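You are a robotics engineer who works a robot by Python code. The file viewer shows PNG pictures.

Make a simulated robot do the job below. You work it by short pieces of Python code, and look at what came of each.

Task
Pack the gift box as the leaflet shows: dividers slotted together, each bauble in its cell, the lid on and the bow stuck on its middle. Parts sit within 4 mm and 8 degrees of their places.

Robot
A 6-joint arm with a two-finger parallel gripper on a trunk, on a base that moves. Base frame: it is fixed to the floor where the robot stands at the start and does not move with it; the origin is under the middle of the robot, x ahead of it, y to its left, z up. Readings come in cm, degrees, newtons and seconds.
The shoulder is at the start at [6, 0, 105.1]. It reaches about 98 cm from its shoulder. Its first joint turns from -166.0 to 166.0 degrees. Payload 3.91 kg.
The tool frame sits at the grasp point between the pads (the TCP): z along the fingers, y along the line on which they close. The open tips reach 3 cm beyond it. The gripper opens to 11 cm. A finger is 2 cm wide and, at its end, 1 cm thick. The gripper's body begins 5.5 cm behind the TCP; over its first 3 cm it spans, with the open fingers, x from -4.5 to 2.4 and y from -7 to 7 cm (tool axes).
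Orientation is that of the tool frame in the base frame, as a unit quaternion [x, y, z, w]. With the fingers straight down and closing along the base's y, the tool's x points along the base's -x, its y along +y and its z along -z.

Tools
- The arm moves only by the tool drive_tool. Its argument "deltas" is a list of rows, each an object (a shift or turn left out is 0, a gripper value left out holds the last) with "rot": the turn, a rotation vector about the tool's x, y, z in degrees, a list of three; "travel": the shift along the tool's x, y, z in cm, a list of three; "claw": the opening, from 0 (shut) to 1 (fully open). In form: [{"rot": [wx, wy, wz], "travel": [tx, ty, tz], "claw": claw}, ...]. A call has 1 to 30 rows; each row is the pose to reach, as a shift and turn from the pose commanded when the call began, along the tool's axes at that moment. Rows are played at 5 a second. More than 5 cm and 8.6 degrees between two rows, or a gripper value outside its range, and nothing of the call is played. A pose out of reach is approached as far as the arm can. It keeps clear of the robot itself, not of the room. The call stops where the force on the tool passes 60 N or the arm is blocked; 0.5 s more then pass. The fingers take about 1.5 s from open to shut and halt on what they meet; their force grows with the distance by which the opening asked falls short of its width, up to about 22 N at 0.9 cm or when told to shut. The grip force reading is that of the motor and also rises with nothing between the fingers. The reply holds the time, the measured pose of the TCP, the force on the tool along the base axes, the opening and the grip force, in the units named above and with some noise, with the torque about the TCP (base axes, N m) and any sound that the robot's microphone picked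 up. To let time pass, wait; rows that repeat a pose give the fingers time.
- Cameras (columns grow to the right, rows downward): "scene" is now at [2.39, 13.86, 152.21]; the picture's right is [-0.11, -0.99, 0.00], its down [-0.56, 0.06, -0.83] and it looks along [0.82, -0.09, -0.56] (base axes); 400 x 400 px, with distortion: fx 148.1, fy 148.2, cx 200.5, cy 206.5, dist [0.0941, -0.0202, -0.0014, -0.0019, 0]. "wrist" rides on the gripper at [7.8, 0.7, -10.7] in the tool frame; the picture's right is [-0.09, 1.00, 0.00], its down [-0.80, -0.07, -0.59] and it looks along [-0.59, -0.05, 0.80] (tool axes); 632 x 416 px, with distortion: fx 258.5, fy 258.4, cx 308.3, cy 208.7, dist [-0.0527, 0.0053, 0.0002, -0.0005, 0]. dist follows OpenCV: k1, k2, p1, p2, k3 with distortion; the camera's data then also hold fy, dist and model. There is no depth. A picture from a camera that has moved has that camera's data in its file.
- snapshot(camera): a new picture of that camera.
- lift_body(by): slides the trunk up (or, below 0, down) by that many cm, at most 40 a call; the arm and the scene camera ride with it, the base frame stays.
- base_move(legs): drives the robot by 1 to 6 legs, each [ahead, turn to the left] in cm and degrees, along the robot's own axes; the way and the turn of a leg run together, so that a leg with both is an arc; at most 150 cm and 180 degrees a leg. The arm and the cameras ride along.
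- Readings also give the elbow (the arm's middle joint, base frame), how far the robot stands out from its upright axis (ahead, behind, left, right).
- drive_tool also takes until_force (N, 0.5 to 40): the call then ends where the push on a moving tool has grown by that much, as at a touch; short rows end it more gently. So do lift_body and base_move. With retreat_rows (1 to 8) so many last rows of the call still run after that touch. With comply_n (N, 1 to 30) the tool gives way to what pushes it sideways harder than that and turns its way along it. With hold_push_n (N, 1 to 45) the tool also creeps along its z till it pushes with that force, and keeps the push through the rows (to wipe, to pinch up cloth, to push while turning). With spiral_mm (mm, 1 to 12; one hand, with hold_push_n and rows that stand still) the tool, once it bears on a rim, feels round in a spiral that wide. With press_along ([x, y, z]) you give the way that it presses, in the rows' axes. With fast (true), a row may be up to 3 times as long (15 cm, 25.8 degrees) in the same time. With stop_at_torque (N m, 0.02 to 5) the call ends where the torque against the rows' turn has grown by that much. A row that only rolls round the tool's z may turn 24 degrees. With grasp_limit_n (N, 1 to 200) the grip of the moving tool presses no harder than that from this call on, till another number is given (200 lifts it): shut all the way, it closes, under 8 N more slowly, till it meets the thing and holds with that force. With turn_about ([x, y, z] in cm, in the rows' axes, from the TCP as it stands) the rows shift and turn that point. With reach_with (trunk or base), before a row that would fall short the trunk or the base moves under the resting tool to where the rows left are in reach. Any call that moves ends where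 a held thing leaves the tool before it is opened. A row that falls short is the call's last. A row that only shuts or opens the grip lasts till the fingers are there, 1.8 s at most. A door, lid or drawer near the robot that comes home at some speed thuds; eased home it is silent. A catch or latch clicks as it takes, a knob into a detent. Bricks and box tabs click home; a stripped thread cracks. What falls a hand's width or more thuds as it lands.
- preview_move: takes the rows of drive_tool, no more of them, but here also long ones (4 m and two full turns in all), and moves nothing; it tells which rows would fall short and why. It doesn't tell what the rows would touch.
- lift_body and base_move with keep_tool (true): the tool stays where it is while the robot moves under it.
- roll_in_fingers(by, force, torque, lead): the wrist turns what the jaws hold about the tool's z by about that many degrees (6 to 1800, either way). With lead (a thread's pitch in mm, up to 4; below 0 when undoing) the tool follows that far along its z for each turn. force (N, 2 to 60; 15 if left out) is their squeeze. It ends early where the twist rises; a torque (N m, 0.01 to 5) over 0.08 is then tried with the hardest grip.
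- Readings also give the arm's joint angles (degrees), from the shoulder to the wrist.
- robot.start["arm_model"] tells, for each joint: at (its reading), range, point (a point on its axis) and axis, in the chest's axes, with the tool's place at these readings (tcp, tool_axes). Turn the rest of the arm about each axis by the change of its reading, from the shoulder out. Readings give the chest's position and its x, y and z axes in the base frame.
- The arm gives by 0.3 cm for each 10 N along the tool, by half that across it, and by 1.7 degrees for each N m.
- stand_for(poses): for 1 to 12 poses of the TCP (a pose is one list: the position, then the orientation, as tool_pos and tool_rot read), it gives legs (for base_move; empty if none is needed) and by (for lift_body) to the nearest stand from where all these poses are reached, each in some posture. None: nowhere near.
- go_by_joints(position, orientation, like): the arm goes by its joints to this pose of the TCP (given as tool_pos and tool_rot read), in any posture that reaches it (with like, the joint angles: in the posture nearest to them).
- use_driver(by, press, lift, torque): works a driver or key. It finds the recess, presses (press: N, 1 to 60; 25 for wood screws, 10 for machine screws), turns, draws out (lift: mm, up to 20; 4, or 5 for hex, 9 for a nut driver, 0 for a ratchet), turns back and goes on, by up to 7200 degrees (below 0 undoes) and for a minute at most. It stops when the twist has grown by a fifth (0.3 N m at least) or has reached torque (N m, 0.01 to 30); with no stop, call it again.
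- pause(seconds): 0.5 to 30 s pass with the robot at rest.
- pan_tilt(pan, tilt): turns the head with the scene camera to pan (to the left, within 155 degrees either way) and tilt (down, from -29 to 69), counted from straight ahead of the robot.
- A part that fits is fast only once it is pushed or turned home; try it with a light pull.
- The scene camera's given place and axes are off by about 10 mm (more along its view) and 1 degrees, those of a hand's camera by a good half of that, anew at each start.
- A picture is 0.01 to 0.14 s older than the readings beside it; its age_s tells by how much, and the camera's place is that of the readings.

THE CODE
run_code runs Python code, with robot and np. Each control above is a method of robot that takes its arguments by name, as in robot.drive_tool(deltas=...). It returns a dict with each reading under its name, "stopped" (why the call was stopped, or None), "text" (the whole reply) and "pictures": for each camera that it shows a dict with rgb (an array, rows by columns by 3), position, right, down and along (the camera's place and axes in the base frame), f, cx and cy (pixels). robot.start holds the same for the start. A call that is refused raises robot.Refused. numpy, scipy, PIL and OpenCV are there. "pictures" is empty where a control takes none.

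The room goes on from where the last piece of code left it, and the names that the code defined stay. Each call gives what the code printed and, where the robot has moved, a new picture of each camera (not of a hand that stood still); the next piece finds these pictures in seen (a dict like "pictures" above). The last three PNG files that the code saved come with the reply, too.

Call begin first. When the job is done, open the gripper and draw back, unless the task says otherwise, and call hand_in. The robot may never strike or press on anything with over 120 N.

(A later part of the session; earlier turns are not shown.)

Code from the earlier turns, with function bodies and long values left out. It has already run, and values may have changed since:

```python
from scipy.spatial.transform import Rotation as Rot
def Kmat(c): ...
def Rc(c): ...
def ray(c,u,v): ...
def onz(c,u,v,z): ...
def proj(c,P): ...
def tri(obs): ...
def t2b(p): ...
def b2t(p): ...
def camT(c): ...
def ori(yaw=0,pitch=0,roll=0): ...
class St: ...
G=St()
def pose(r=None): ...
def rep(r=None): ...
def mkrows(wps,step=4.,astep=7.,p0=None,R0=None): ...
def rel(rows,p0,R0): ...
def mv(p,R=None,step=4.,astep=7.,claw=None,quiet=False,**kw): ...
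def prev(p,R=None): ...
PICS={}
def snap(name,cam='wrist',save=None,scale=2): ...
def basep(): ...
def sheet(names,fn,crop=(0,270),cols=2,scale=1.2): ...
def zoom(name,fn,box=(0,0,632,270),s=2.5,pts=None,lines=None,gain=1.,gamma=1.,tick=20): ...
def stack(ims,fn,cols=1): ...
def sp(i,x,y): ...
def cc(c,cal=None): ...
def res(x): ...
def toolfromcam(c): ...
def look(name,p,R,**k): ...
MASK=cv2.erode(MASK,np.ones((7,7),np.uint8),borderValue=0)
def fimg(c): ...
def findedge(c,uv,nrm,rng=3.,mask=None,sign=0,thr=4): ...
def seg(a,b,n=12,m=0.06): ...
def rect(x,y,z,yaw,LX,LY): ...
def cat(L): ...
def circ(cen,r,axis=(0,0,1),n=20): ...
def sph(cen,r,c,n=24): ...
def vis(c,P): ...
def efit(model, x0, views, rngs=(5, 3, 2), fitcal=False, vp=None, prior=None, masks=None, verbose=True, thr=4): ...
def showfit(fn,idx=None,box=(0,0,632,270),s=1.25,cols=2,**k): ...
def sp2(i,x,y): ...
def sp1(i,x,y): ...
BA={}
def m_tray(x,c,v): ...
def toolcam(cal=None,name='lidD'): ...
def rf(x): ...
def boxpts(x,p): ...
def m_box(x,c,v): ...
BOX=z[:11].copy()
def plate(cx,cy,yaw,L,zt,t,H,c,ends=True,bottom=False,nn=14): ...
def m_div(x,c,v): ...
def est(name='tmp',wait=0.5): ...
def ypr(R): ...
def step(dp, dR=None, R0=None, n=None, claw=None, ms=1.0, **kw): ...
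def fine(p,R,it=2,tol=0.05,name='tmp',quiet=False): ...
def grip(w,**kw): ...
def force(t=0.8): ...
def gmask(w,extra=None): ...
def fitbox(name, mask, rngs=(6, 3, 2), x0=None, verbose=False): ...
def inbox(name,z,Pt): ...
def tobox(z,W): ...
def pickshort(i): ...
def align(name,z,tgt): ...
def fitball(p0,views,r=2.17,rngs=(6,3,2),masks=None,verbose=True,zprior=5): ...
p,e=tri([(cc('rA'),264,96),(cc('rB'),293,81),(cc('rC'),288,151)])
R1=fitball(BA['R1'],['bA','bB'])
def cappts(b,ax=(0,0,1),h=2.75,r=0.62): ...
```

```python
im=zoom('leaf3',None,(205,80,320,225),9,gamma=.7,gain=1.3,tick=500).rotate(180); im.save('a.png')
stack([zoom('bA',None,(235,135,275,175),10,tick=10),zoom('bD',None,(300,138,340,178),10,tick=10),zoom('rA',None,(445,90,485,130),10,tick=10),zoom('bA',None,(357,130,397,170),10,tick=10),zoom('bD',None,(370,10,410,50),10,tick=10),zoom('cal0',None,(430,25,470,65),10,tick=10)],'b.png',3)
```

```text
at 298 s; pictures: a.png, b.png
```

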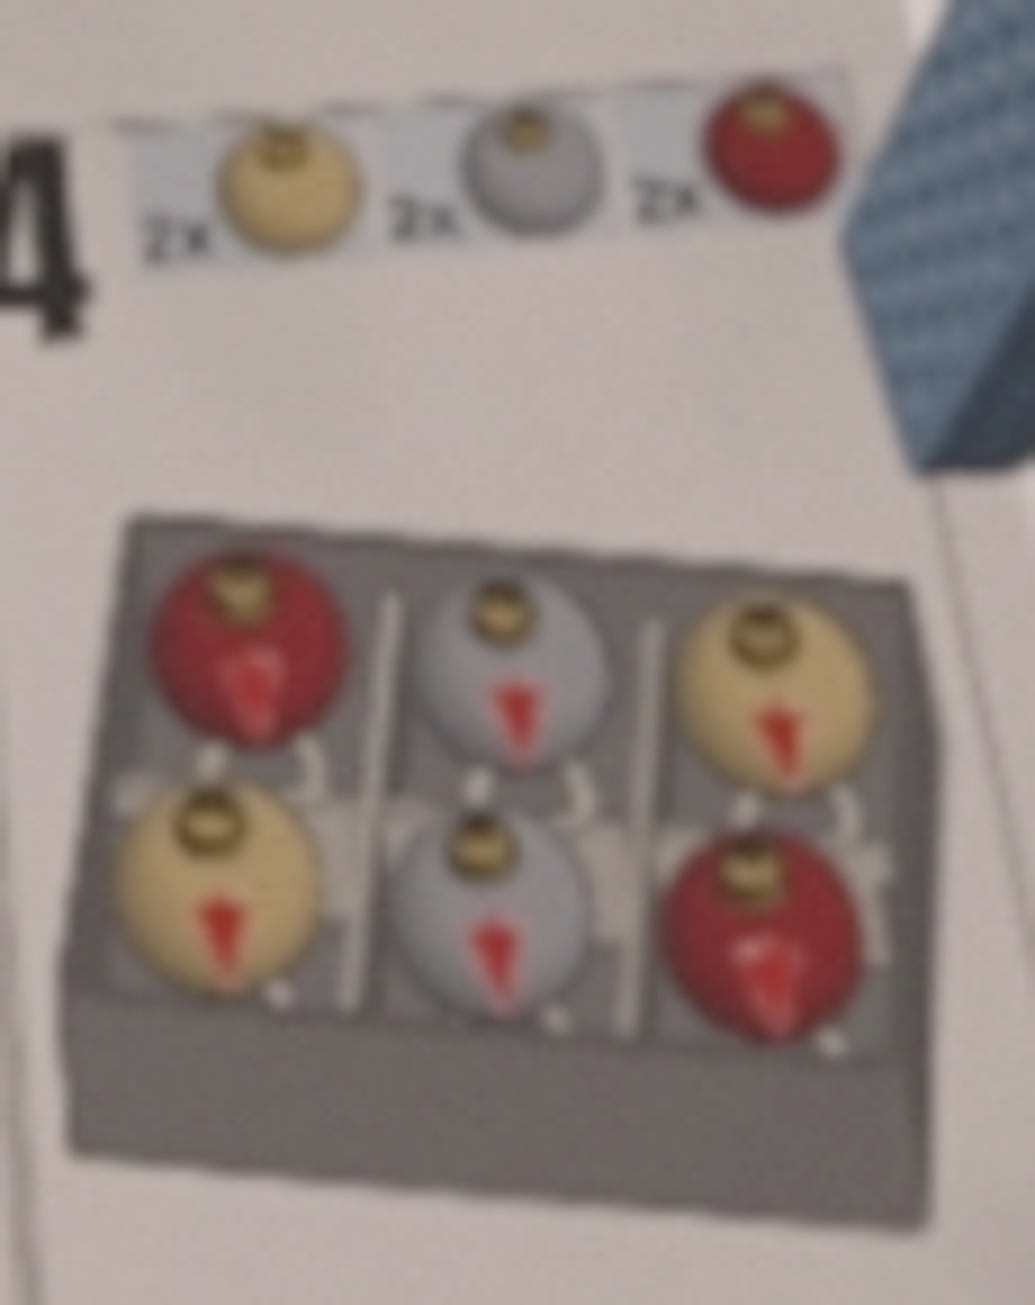

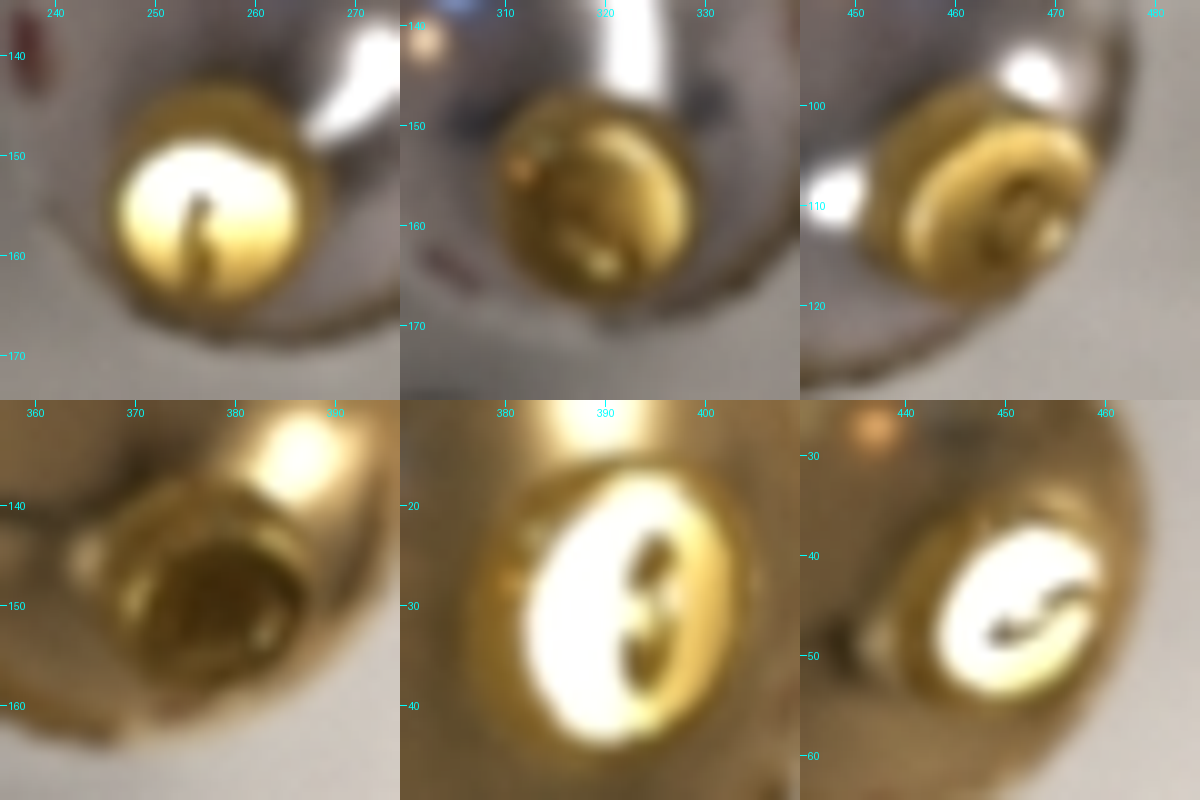

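```python
def azi(name,a,b,z=87.7):
    c=cc(name);d=onz(c,*b,z)-onz(c,*a,z);return (np.degrees(np.arctan2(d[1],d[0]))+90)%180-90
print(azi('bD',(395.3,23),(393.5,38.5)),azi('cal0',(449,48),(458,43.5)),azi('bA',(254.5,154),(254.5,163)))
ZB=84.6
def ballrel(name,p0,w,r=2.16):
    # ball centre from one picture, height held
    def m(x,c,v): return sph(x[:3],x[3],c,40)
    z=efit(m,np.r_[p0[:2],ZB,r],[name],rngs=(5,3,2),prior=np.array([1,1,0.03,0.03]),masks={name:gmask(w)})
    return z[:3]
def hover(p0,yaw,pitch=0,w=3.0):
    R=ori(yaw,pitch); off=R.apply([0,0,5.2]); tg=np.r_[p0[:2],ZB]-off
    grip(w); mv(tg+[0,0,5.5],R,quiet=True); mv(tg+[0,0,2.3],R,quiet=True); est('h0')
    b=ballrel('h0',p0,w); p,S=toolfromcam(PICS['h0']); e=b-off+[0,0,2.3]-p
    print('ball',b,'err',e); step(e,np.degrees((R*S.inv()).as_rotvec()))
    est('h1'); b=ballrel('h1',b,w); p,S=toolfromcam(PICS['h1']); e=b-off-p; print('ball',b,'to go',e,ypr(S))
    showfit('a.png',box=(240,60,380,220),s=6,cols=1,tick=10)
    return e
e=hover(BA['G1'],25)
```

```text
-63.04228653192252 -67.45147396873017 -11.446347582859232
n 29 median px 0.42 x [ 28.44 -73.44  84.6    2.12] sd [0.02 0.02 0.03 0.01]
ball [ 28.44 -73.44  84.6 ] err [ 0.07  0.03 -0.07]
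n 32 median px 0.31 x [ 28.39 -73.49  84.6    2.13] sd [0.02 0.02 0.03 0.01]
ball [ 28.39 -73.49  84.6 ] to go [-0.04  0.09 -2.3 ] [25.04  0.1   0.15]
at 304 s; pictures: scene, wrist, a.png
```

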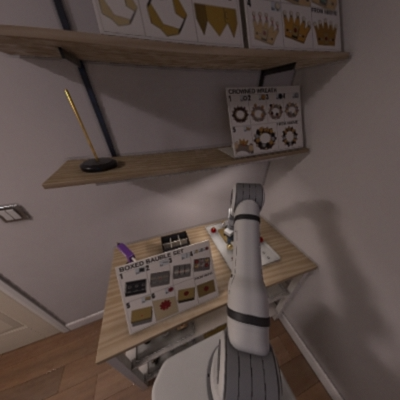

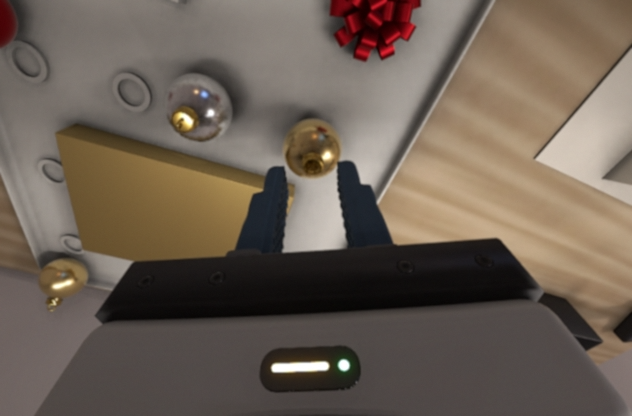

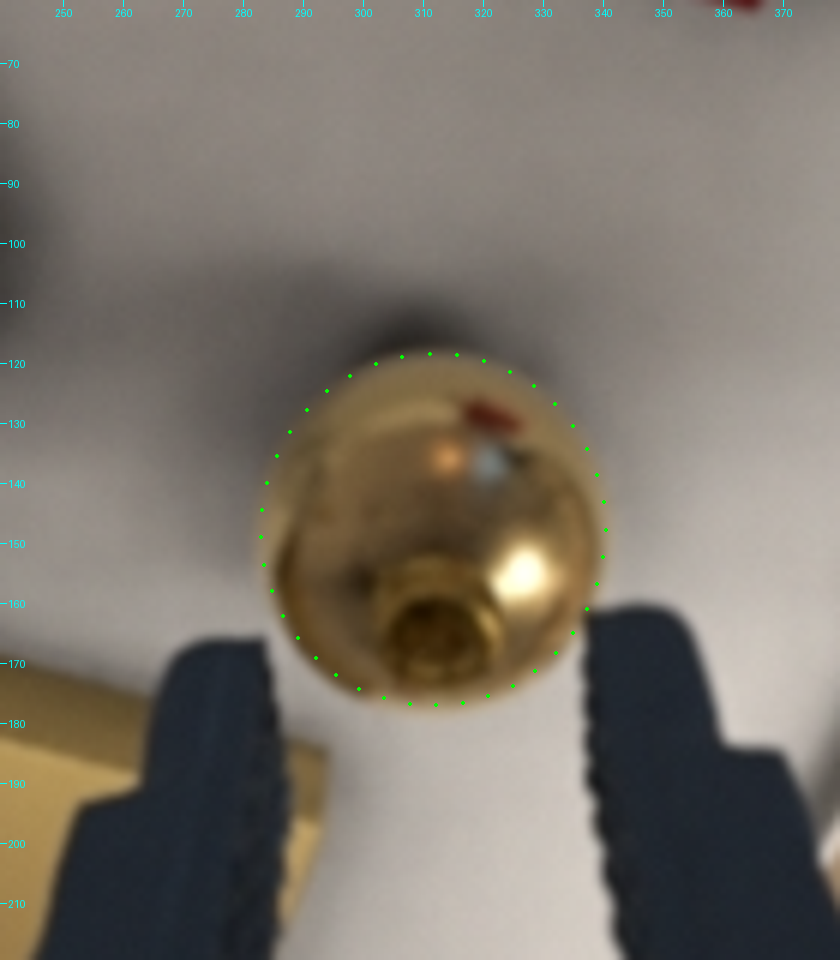

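```python
step(e,ms=0.4,until_force=2.5);rep()
est('h2'); b=ballrel('h2',BA['G1'],3.0); p,S=toolfromcam(PICS['h2']); print('ball in tool',S.inv().apply(b-p))
grip(0,grasp_limit_n=6);rep()
est('h3')
step([0,0,1.5],ms=0.3);est('h4');rep()
stack([zoom(n,None,(260,100,365,220),5,tick=10) for n in('h2','h3','h4')],'a.png',3)
```

```text
T [ 28.45 -73.24  89.77] ypr [24.97  0.11  0.2 ] F [-0.56  0.97 -0.5 ] tq [-0.02  0.04  0.02] w 2.96 g 0.0 J [29.1, 55.0, 0.0, 88.6, 0.3, 36.6, -54.3] elb [  6.5  -61.19 137.86] stop None t 305.8
   > joints allow a turn about the tool's z of: [220.0, -110.0]
n 25 median px 0.2 x [ 28.42 -73.34  84.59   2.12] sd [0.02 0.02 0.03 0.01]
ball in tool [ 0.06 -0.09  5.13]
T [ 28.4  -73.2   89.74] ypr [24.97  0.06  0.1 ] F [ 0.42 -0.28  1.3 ] tq [-0.04 -0.03  0.01] w 1.43 g 3.3 J [29.0, 54.9, 0.0, 88.7, 0.2, 36.5, -54.1] elb [  6.5  -61.19 137.86] stop None t 307.9
   > mean force: [0.39, 0.07, 0.66]
   > joints allow a turn about the tool's z of: [220.0, -110.0]
T [ 28.38 -73.28  91.34] ypr [24.97  0.06  0.1 ] F [ 0.75  0.22 -0.1 ] tq [ 0.02  0.05 -0.01] w 1.38 g 6.5 J [29.1, 53.2, 0.0, 89.1, 0.2, 37.7, -54.2] elb [  6.   -60.81 138.64] stop None t 310.3
   > mean force: [-0.14, 0.09, 0.11]
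at 310 s; pictures: scene, wrist, a.png
```

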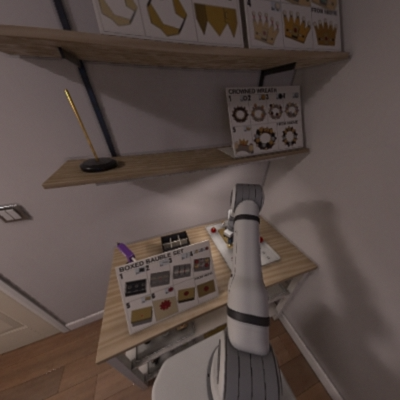

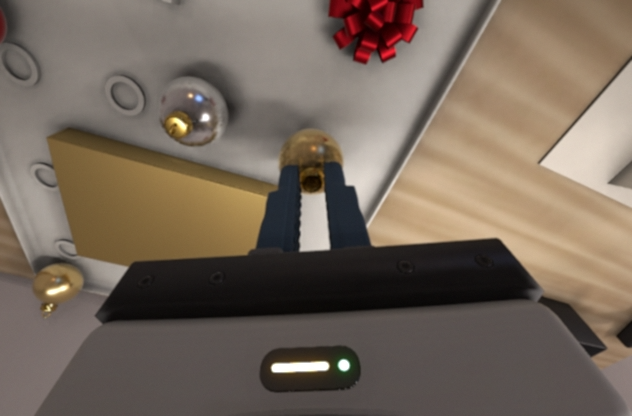

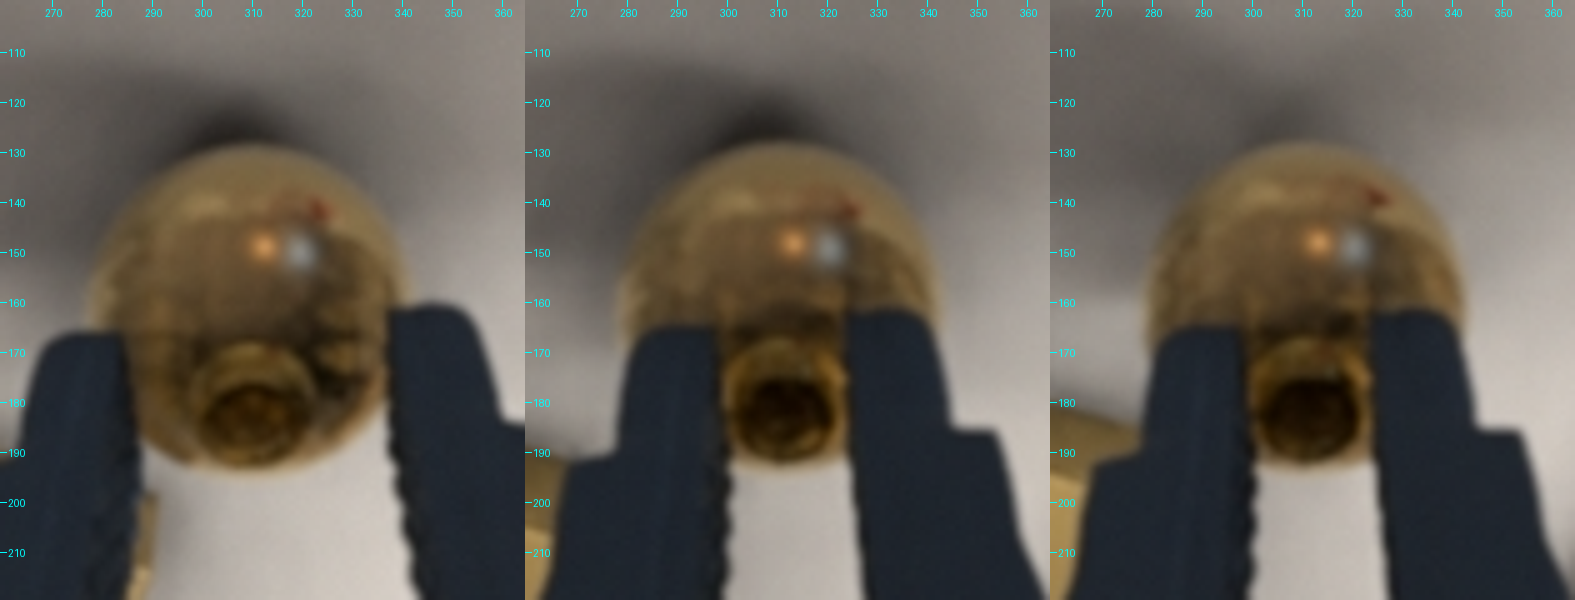

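```python
BOX[:3]=[43.69,-39.35,-1.05]
def ballinhand(name,w=1.4):
    c=PICS[name];p,S=toolfromcam(c)
    def m(x,c,v): return sph(p+S.apply(x[:3]),x[3],c,48)
    z=efit(m,np.r_[0,0,5.15,2.14],[name],rngs=(4,2,2),prior=np.array([1,1,0.03,0.03]),masks={name:gmask(w)},verbose=False)
    return z[:3]
BALLM=np.array([[2.3*np.cos(a),2.3*np.sin(a),z] for a in np.linspace(0,6.28,12) for z in(3.8,6.5)])
def over(i,j,yaw=None,pitch=0,via=True):
    G.cell=np.array([i*2.905,j*5.81]); R=ori(BOX[2] if yaw is None else yaw,pitch); G.R=R
    q,S=pose(); 
    if q[2]<97: step([0,0,98-q[2]],ms=1.2)
    if via: mv([39,-62,98],R,step=2.5,quiet=True)
    tg=boxpts(BOX,[*G.cell,91.2])-R.apply([0,0,5.15])
    mv(tg+[0,0,1.5],R,step=2.5,quiet=True); mv(tg,R,quiet=True); est('p0')
    G.b=ballinhand('p0'); z=fitbox('p0',gmask(1.4,BALLM),verbose=True); e=inbox('p0',z,G.b); print('in hand',G.b,'in box',e,'cell',G.cell,'w',G.last['width'])
    G.z=z; showfit('a.png',box=(100,0,540,260),s=2.5,cols=1,gamma=.7)
    return e
def lower(e):
    d=Rot.from_euler('z',G.z[2],degrees=True).apply(np.r_[G.cell-e[:2],0]); S=toolfromcam(PICS['p0'])[1]
    step(d,np.degrees((G.R*S.inv()).as_rotvec())); step([0,0,85.6-e[2]],ms=0.4,until_force=2.5);rep()
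    if G.last['stopped']: return
    est('p1'); b=ballinhand('p1'); z=fitbox('p1',gmask(1.4,BALLM),rngs=(3,2,2),verbose=True); e=inbox('p1',z,b); print('in hand',b,'in box',e)
    d=Rot.from_euler('z',z[2],degrees=True).apply(np.r_[G.cell-e[:2],0]); 
    if np.abs(d).max()<0.35: step(d)
    step([0,0,84.3-e[2]],ms=0.08,until_force=1.8);rep()
    est('p2'); b=ballinhand('p2'); z=fitbox('p2',gmask(1.4,BALLM),rngs=(3,2,2),verbose=True); e=inbox('p2',z,b); print('in hand',b,'in box',e,force())
    zoom('p2','b.png',(200,60,420,240),5,gamma=.7)
e=over(-1,1)
```

```text
n 109 median px 0.12 x [ 43.64 -39.36  -1.1    0.08] sd [0.02 0.02 0.11 0.03]
in hand [-0.03 -0.11  5.14] in box [-2.91  5.68 91.08] cell [-2.9   5.81] w 1.38
at 318 s; pictures: scene, wrist, a.png
```

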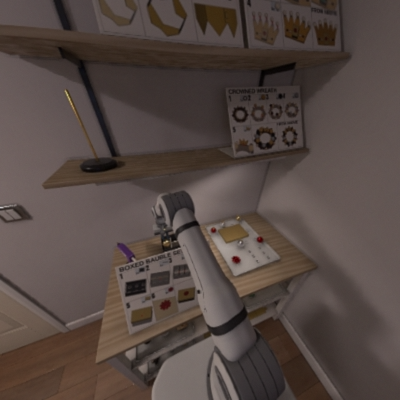

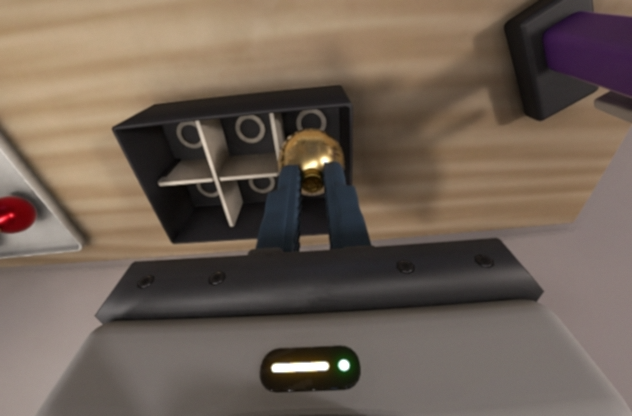

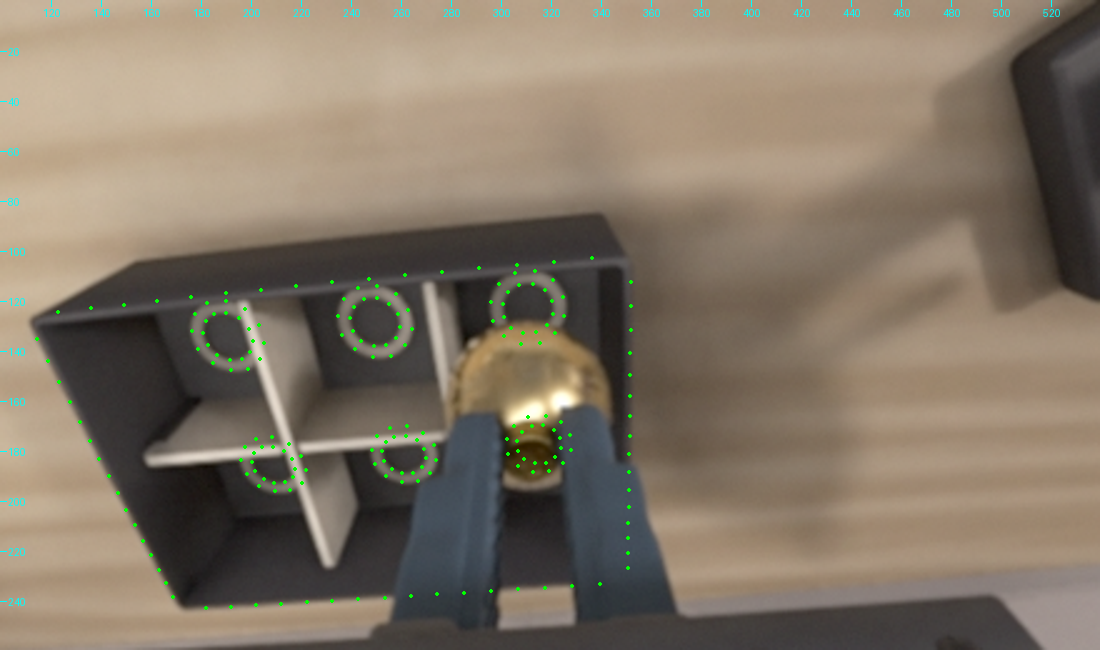

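```python
e[1]+=0.06
lower(e)
```

```text
T [ 41.03 -33.28  90.79] ypr [-0.97 -0.14 -0.08] F [0.72 0.   0.3 ] tq [-0.01 -0.02  0.01] w 1.38 g 6.1 J [-9.6, 60.5, 0.0, 73.5, 0.1, 46.1, 10.6] elb [ 12.26 -38.11 134.39] stop None t 321.3
   > joints allow a turn about the tool's z of: [160.0, -180.0]
n 70 median px 0.12 x [ 43.6  -39.21  -0.98   0.05] sd [0.02 0.02 0.14 0.02]
in hand [-0.09 -0.22  5.15] in box [-2.71  5.73 85.6 ]
T [ 40.62 -33.28  89.96] ypr [-0.97 -0.14 -0.08] F [-1.08 -0.36  1.4 ] tq [-0.04  0.05  0.  ] w 1.38 g 6.6 J [-9.6, 61.0, 0.0, 74.0, 0.1, 45.1, 10.6] elb [ 12.27 -37.98 134.01] stop stopped in row 12: the force on the tool changed by as much as was asked; the commanded pose now lies on the row's line, as far along as the tool got t 325.4
   > joints allow a turn about the tool's z of: [160.0, -180.0]
   > stopped in row 12: the force on the tool changed by as much as was asked; the commanded pose now lies on the row's line, as far along as the tool got
n 63 median px 0.12 x [ 43.6  -39.24  -1.18  -0.  ] sd [0.02 0.02 0.16 0.02]
in hand [-0.13  0.06  5.15] in box [-2.95  5.99 84.85] [ 0.44 -0.09  0.74]
at 327 s; pictures: scene, wrist, b.png
```

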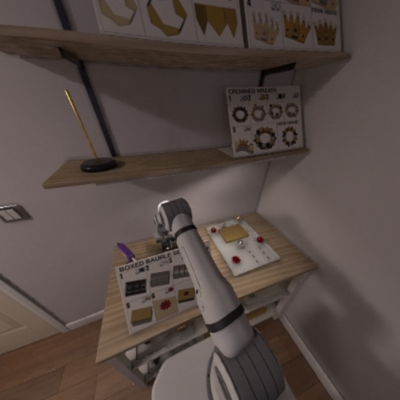

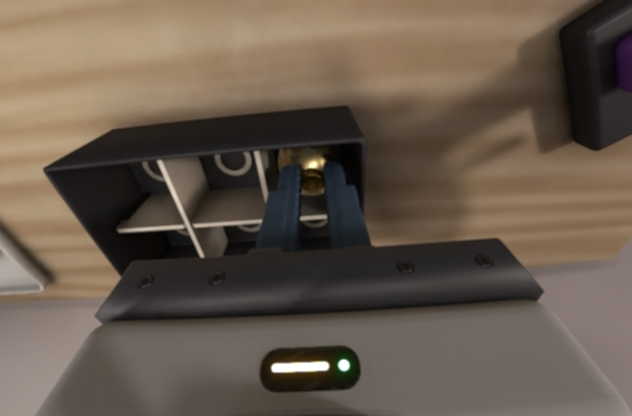

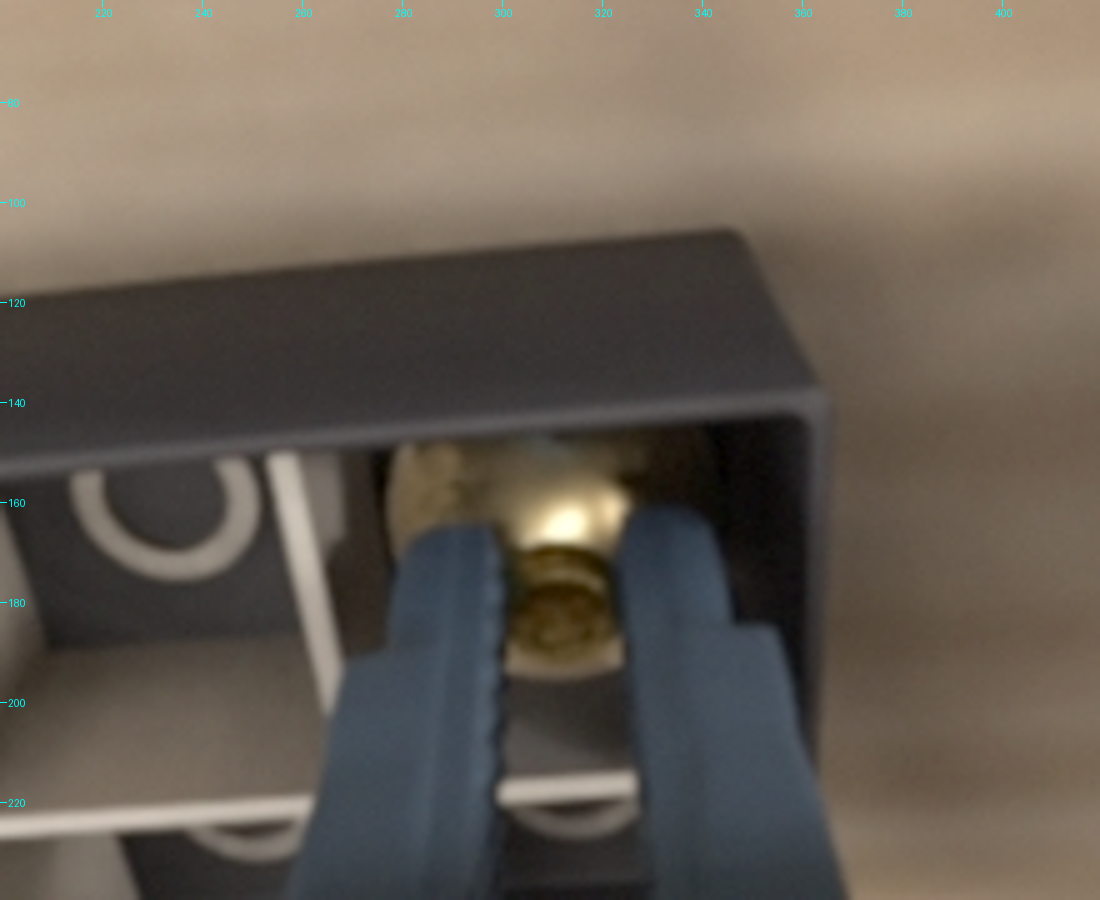

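```python
step([0.13,-0.08,0.03]); step([0,0,-0.4],ms=0.05,until_force=1.8);rep()
est('p2'); z=fitbox('p2',gmask(1.4,BALLM),rngs=(3,2,2),verbose=True); print(inbox('p2',z,[-0.03,-0.03,5.15]),force())
```

```text
T [ 40.76 -33.25  89.91] ypr [-0.97 -0.14 -0.08] F [-0.67 -0.28  0.9 ] tq [0.   0.   0.01] w 1.38 g 5.9 J [-9.5, 61.2, 0.0, 73.5, 0.1, 45.3, 10.6] elb [ 12.29 -38.26 133.85] stop stopped in row 4: the force on the tool changed by as much as was asked; the commanded pose now lies on the row's line, as far along as the tool got t 328.5
   > joints allow a turn about the tool's z of: [160.0, -180.0]
   > stopped in row 4: the force on the tool changed by as much as was asked; the commanded pose now lies on the row's line, as far along as the tool got
n 66 median px 0.15 x [ 43.55 -39.32  -1.09   0.  ] sd [0.02 0.02 0.17 0.02]
[-2.91  5.8  84.79] [0.27 0.16 0.51]
at 330 s; pictures: scene, wrist
```

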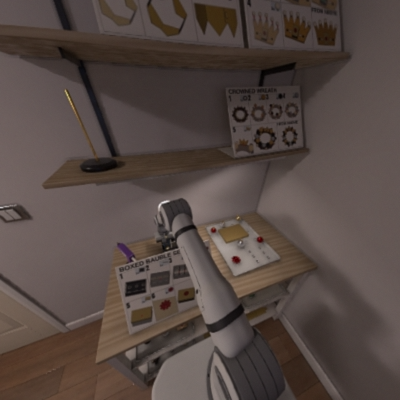

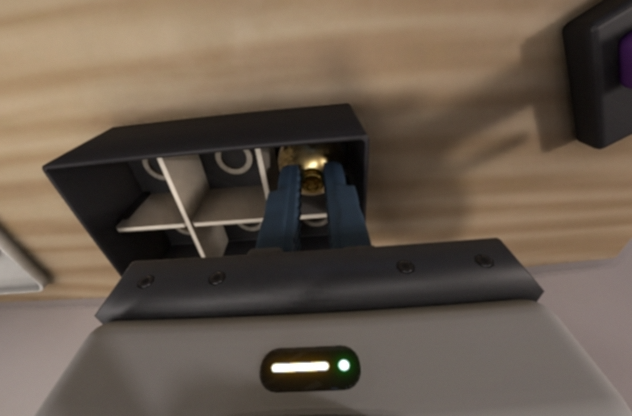

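```python
def release():
    G.last=robot.drive_tool(deltas=[dict(claw=w/11) for w in(1.7,1.9,2.1,2.3)]); est('r0'); step([0,0,2.4],ms=0.4); step([0,0,4],ms=1.5); est('r1')
def check(name='chk',x=46.5,y=None,zz=95.5):
    q,S=pose(); grip(11); look(name,[x,BOX[1] if y is None else y,zz],ori(0,0),quiet=True); zoom(name,'c.png',(130,0,490,220),4,gamma=.7)
release(); check(y=-37)
mv([39,-62,97],ori(0,0),quiet=True)
e=hover(BA['S1'],-5)
```

```text
n 30 median px 0.28 x [ 28.27 -81.77  84.6    2.16] sd [0.02 0.02 0.03 0.01]
ball [ 28.27 -81.77  84.6 ] err [-0.07  0.02  0.08]
n 30 median px 0.27 x [ 28.26 -81.78  84.6    2.17] sd [0.02 0.02 0.03 0.01]
ball [ 28.26 -81.78  84.6 ] to go [ 0.06 -0.04 -2.39] [-4.94  0.1   0.17]
at 349 s; pictures: scene, wrist, c.png, a.png
```

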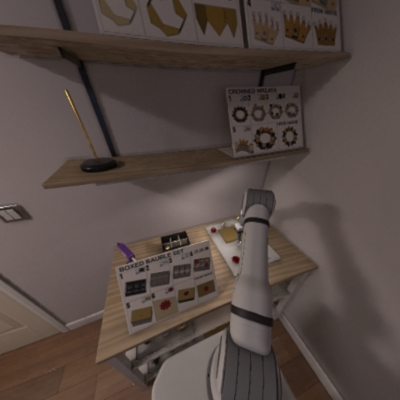

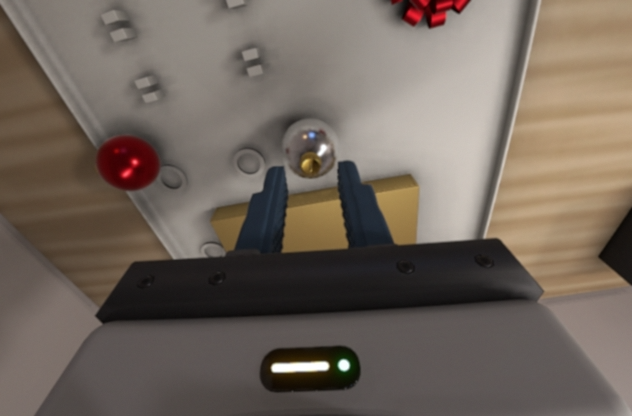

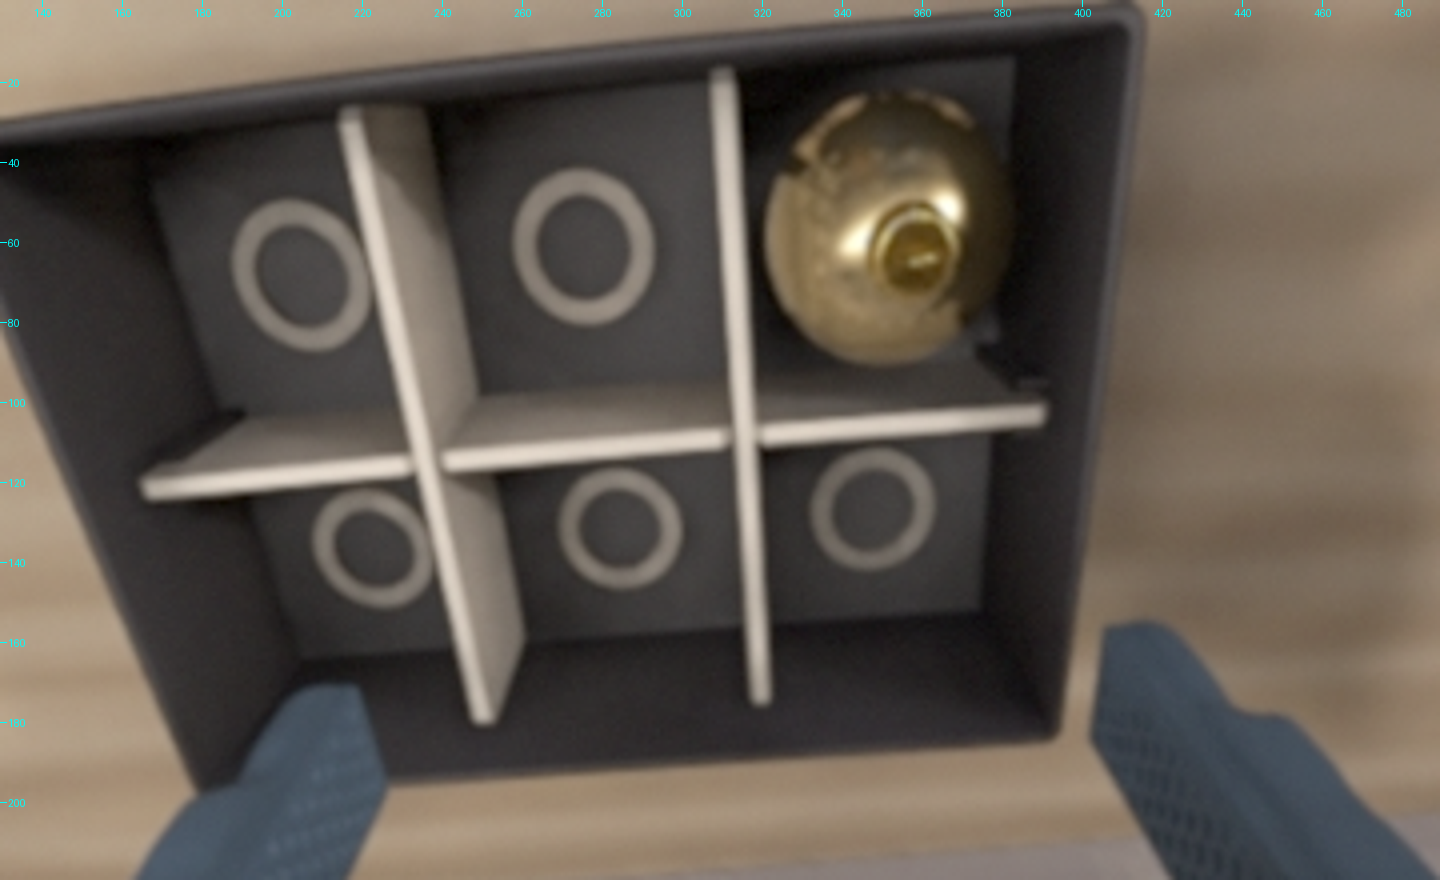

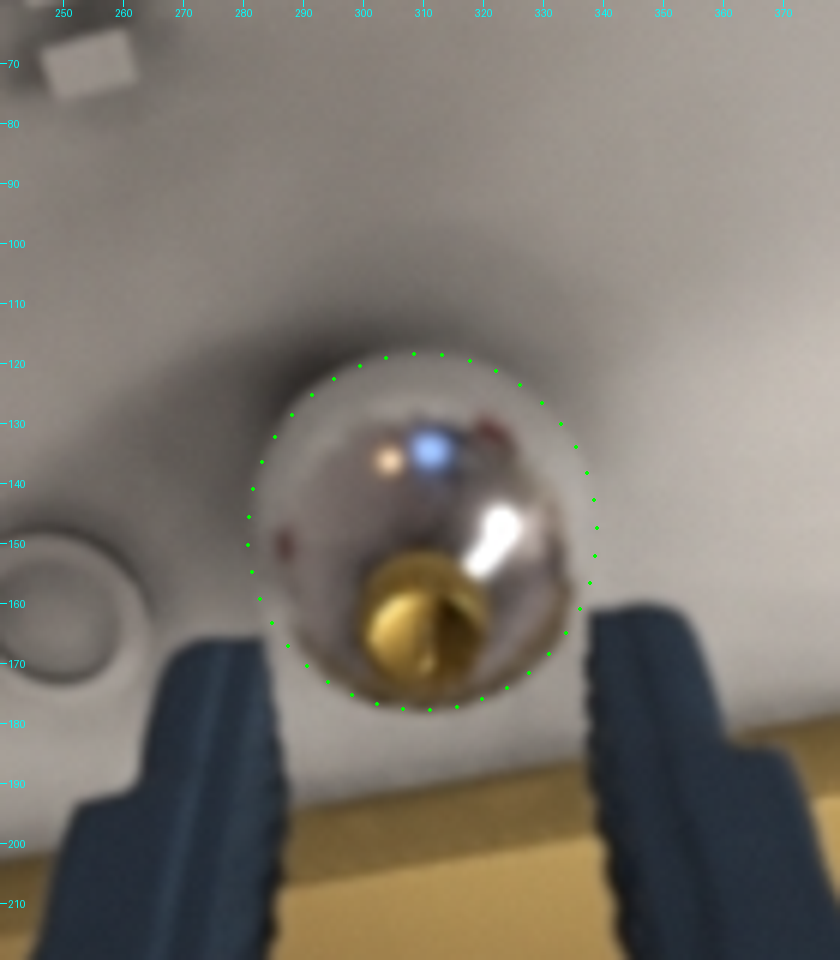

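```python
def take(e):
    step(e,ms=0.4,until_force=2.5);rep(); est('h2')
    grip(0,grasp_limit_n=6); est('h3',1.0)
    step([0,0,1.5],ms=0.3);est('h4'); print('w',G.last['width'],'g',G.last['grip_force'],'in hand',ballinhand('h4'))
    stack([zoom(n,None,(260,100,365,220),4,tick=10) for n in('h2','h3','h4')],'b.png',3)
    return 1.2<G.last['width']<1.55
def lower(e,b=None):
    b=np.array([G.b[0],G.b[1]*0.4,5.15]) if b is None else b
    e=inbox('p0',G.z,b)
    d=Rot.from_euler('z',G.z[2],degrees=True).apply(np.r_[G.cell-e[:2],0]); S=toolfromcam(PICS['p0'])[1]
    step(d,np.degrees((G.R*S.inv()).as_rotvec())); step([0,0,85.5-e[2]],ms=0.4,until_force=2.5);rep()
    if G.last['stopped']: return False
    for k in range(3):
        est('p1'); z=fitbox('p1',gmask(1.4,BALLM),rngs=(3,2,2),verbose=True); e=inbox('p1',z,b); print('in box',e,force())
        if k and np.abs(G.cell-e[:2]).max()<0.11 and e[2]<84.9: return True
        d=Rot.from_euler('z',z[2],degrees=True).apply(np.r_[G.cell-e[:2],0.03])
        if np.abs(d).max()>0.4 or k==2: return False
        step(d); step([0,0,84.5-e[2]],ms=0.06,until_force=1.8); print(G.last['stopped'])
if take(e): e=over(-1,0,yaw=90)
```

```text
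T [ 28.2  -81.78  89.94] ypr [-4.89  0.03  0.11] F [-0.    0.36  0.8 ] tq [ 0.02 -0.05  0.04] w 3.01 g 0.0 J [35.7, 59.4, 0.0, 77.7, 0.3, 42.9, -30.9] elb [  5.64 -65.81 134.89] stop None t 350.3
   > joints allow a turn about the tool's z of: [200.0, -140.0]
w 1.34 g 5.6 in hand [0.1  0.01 5.15]
n 130 median px 0.1 x [ 43.72 -39.26  -1.23   0.05] sd [0.01 0.01 0.08 0.02]
in hand [ 0.13 -0.03  5.15] in box [-2.82 -0.09 91.  ] cell [-2.9  0. ] w 1.34
at 364 s; pictures: scene, wrist, b.png, a.png
```

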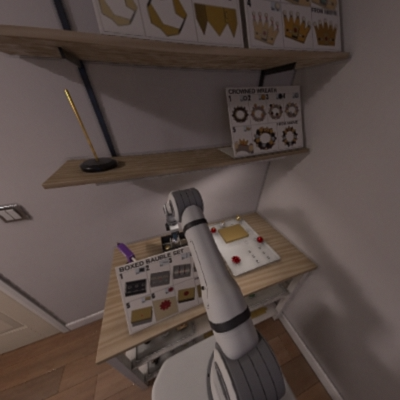

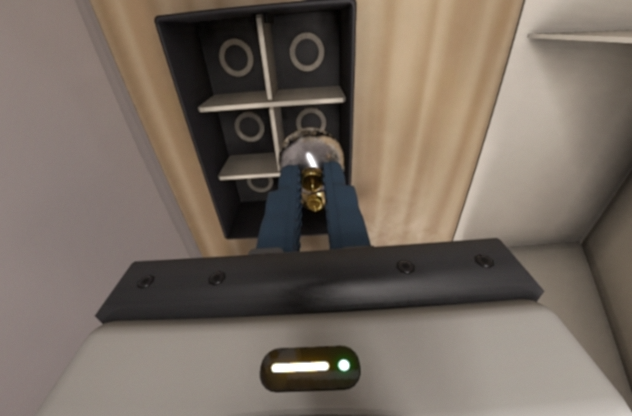

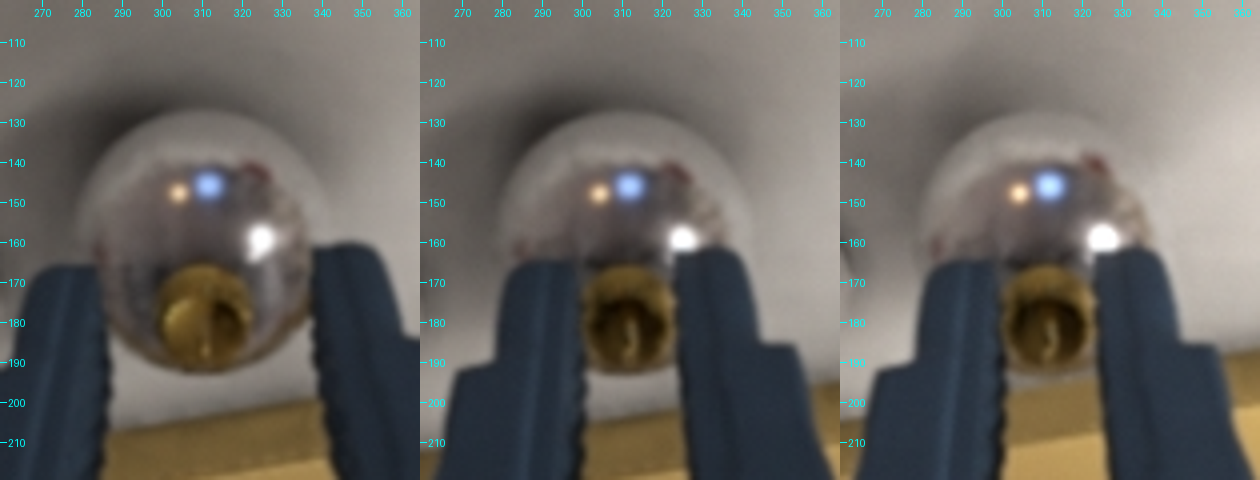

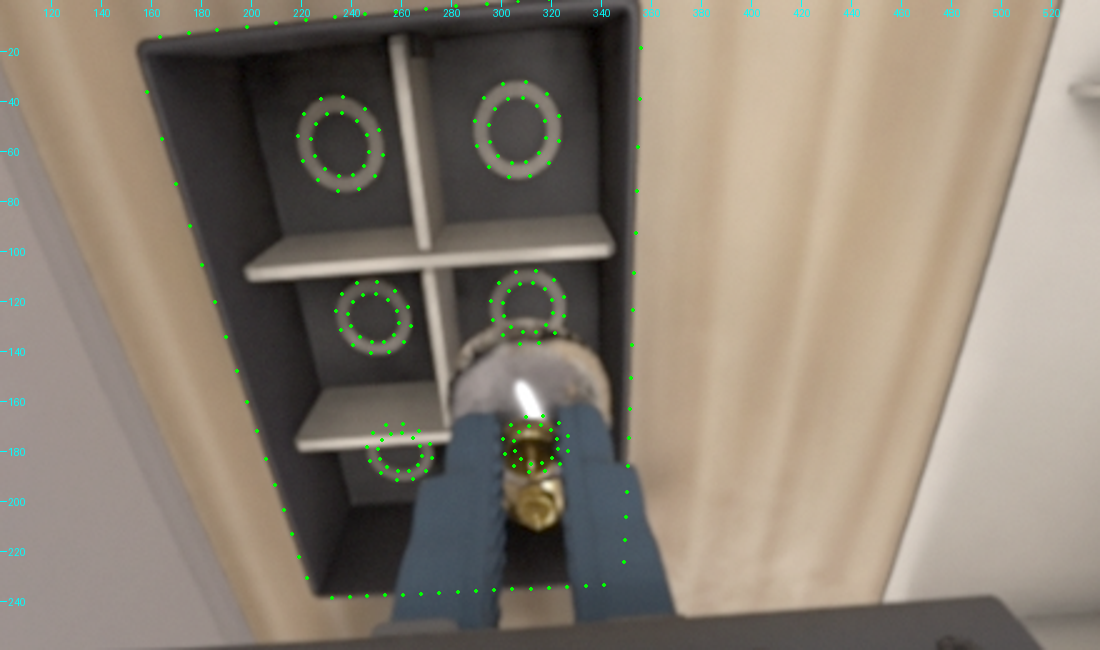

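```python
ok=lower(e); print(ok)
if ok: release(); check(y=-38)
```

```text
T [ 40.8  -39.14  90.74] ypr [89.78 -0.35 -0.32] F [-0.19 -0.11  0.  ] tq [ 0.01  0.   -0.01] w 1.34 g 6.1 J [-4.5, 59.3, 0.0, 76.5, -0.5, 43.9, -84.8] elb [ 12.35 -41.55 135.12] stop None t 367.6
   > joints allow a turn about the tool's z of: [250.0, -80.0]
n 103 median px 0.19 x [ 43.68 -39.39  -1.13  -0.  ] sd [0.01 0.01 0.08 0.01]
in box [-2.85 -0.07 85.49] [ 0.12 -0.31  0.14]
stopped in row 12: the force on the tool changed by as much as was asked; the commanded pose now lies on the row's line, as far along as the tool got
n 99 median px 0.15 x [ 43.58 -39.31  -1.18  -0.11] sd [0.01 0.01 0.08 0.01]
in box [-2.96  0.03 85.04] [0.01 0.02 1.03]
stopped in row 4: the force on the tool changed by as much as was asked; the commanded pose now lies on the row's line, as far along as the tool got
n 100 median px 0.14 x [ 43.58 -39.3   -1.17  -0.11] sd [0.01 0.01 0.08 0.01]
in box [-2.9   0.04 85.05] [ 0.   -0.4   1.27]
False
at 376 s; pictures: scene, wrist
```

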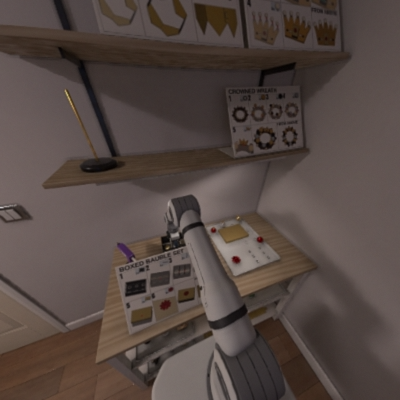

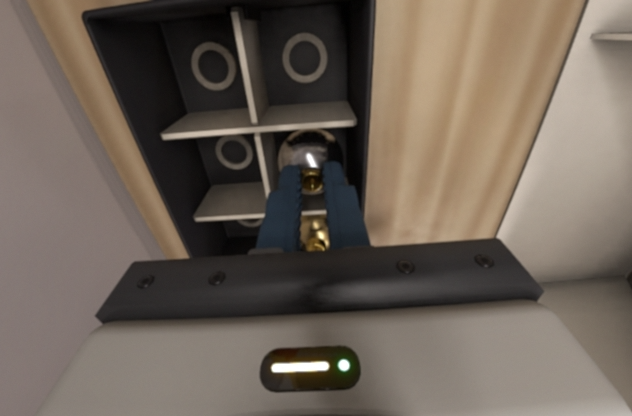

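```python
step([0,-0.06,0]); release(); 
mv([44,-39,96],ori(0,0),quiet=True); check(y=-38)
def inspect(name,cells,fn='c.png',zb=84.78):
    z=fitbox(name,MASK,verbose=True); c=cc(name); P=[]
    for i,j in cells:
        b=boxpts(z,[i*2.905,j*5.81,zb+z[3]]); P+=[sph(b,2.17,c)[0],cappts(b,h=2.85,r=0.68)[:16]]
    zoom(name,fn,(130,0,490,220),4,gamma=.7,pts=proj(c,np.vstack(P)))
inspect('chk',[(-1,1),(-1,0)])
```

```text
n 157 median px 0.1 x [ 43.65 -39.58  -1.14   0.04] sd [0.01 0.01 0.06 0.02]
at 387 s; pictures: scene, wrist, c.png
```

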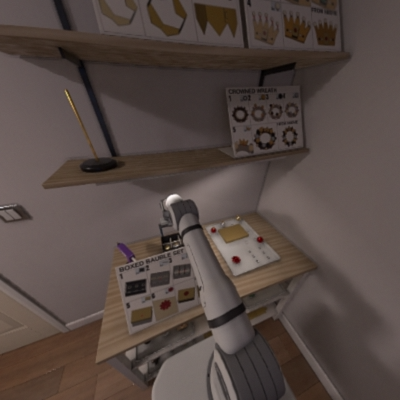

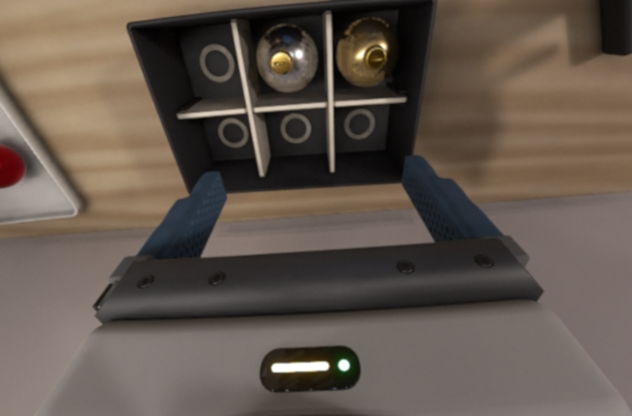

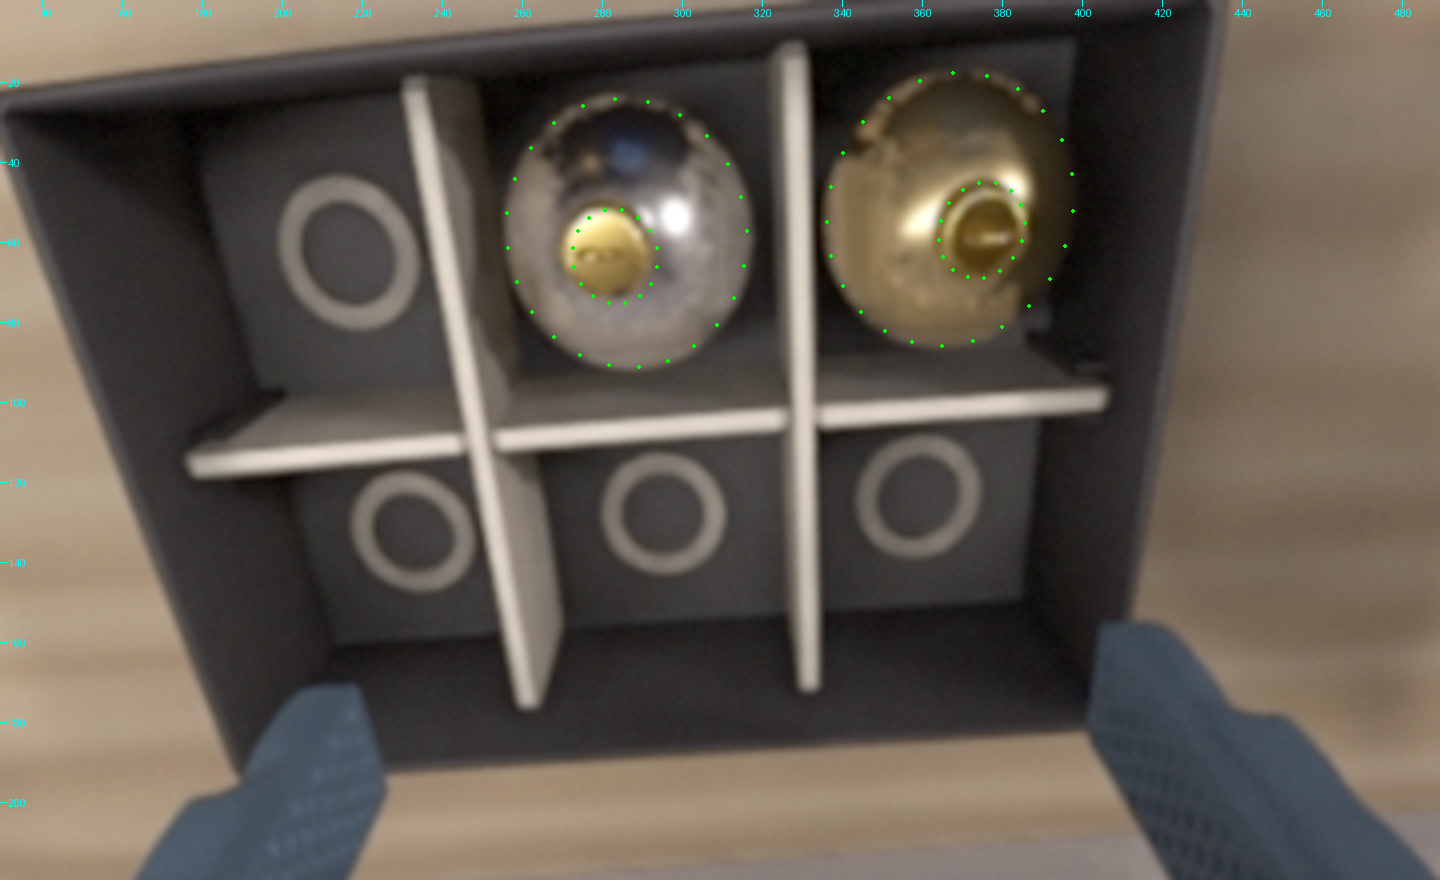

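```python
mv([43,-62,97],ori(0,0),quiet=True)
look('fA',[46,-72,95],ori(0,0)); 
e=hover(BA['R2'],0)
stack([zoom('fA',None,(320,90,400,170),6,tick=10),zoom('lidC',None,(420,0,500,80),6,tick=10),zoom('lidB',None,(460,70,540,150),6,tick=10)],'b.png',3)
```

```text
T [ 46.06 -72.2   95.02] ypr [0.12 0.29 0.15] F [-0.5  -0.39  0.3 ] tq [-0.01 -0.    0.03] w 10.99 g 0.0 J [21.9, 73.8, 0.0, 37.3, 0.3, 68.6, -21.9] elb [ 12.62 -59.02 125.39] stop None t 390.3
   > joints allow a turn about the tool's z of: [190.0, -150.0]
n 33 median px 0.16 x [ 46.57 -69.31  84.6    2.14] sd [0.02 0.01 0.03 0.01]
ball [ 46.57 -69.31  84.6 ] err [ 0.06 -0.12  0.03]
n 35 median px 0.18 x [ 46.47 -69.24  84.6    2.13] sd [0.02 0.01 0.03 0.01]
ball [ 46.47 -69.24  84.6 ] to go [ 0.02  0.01 -2.27] [-0.01  0.2   0.29]
at 400 s; pictures: scene, wrist, a.png, b.png
```

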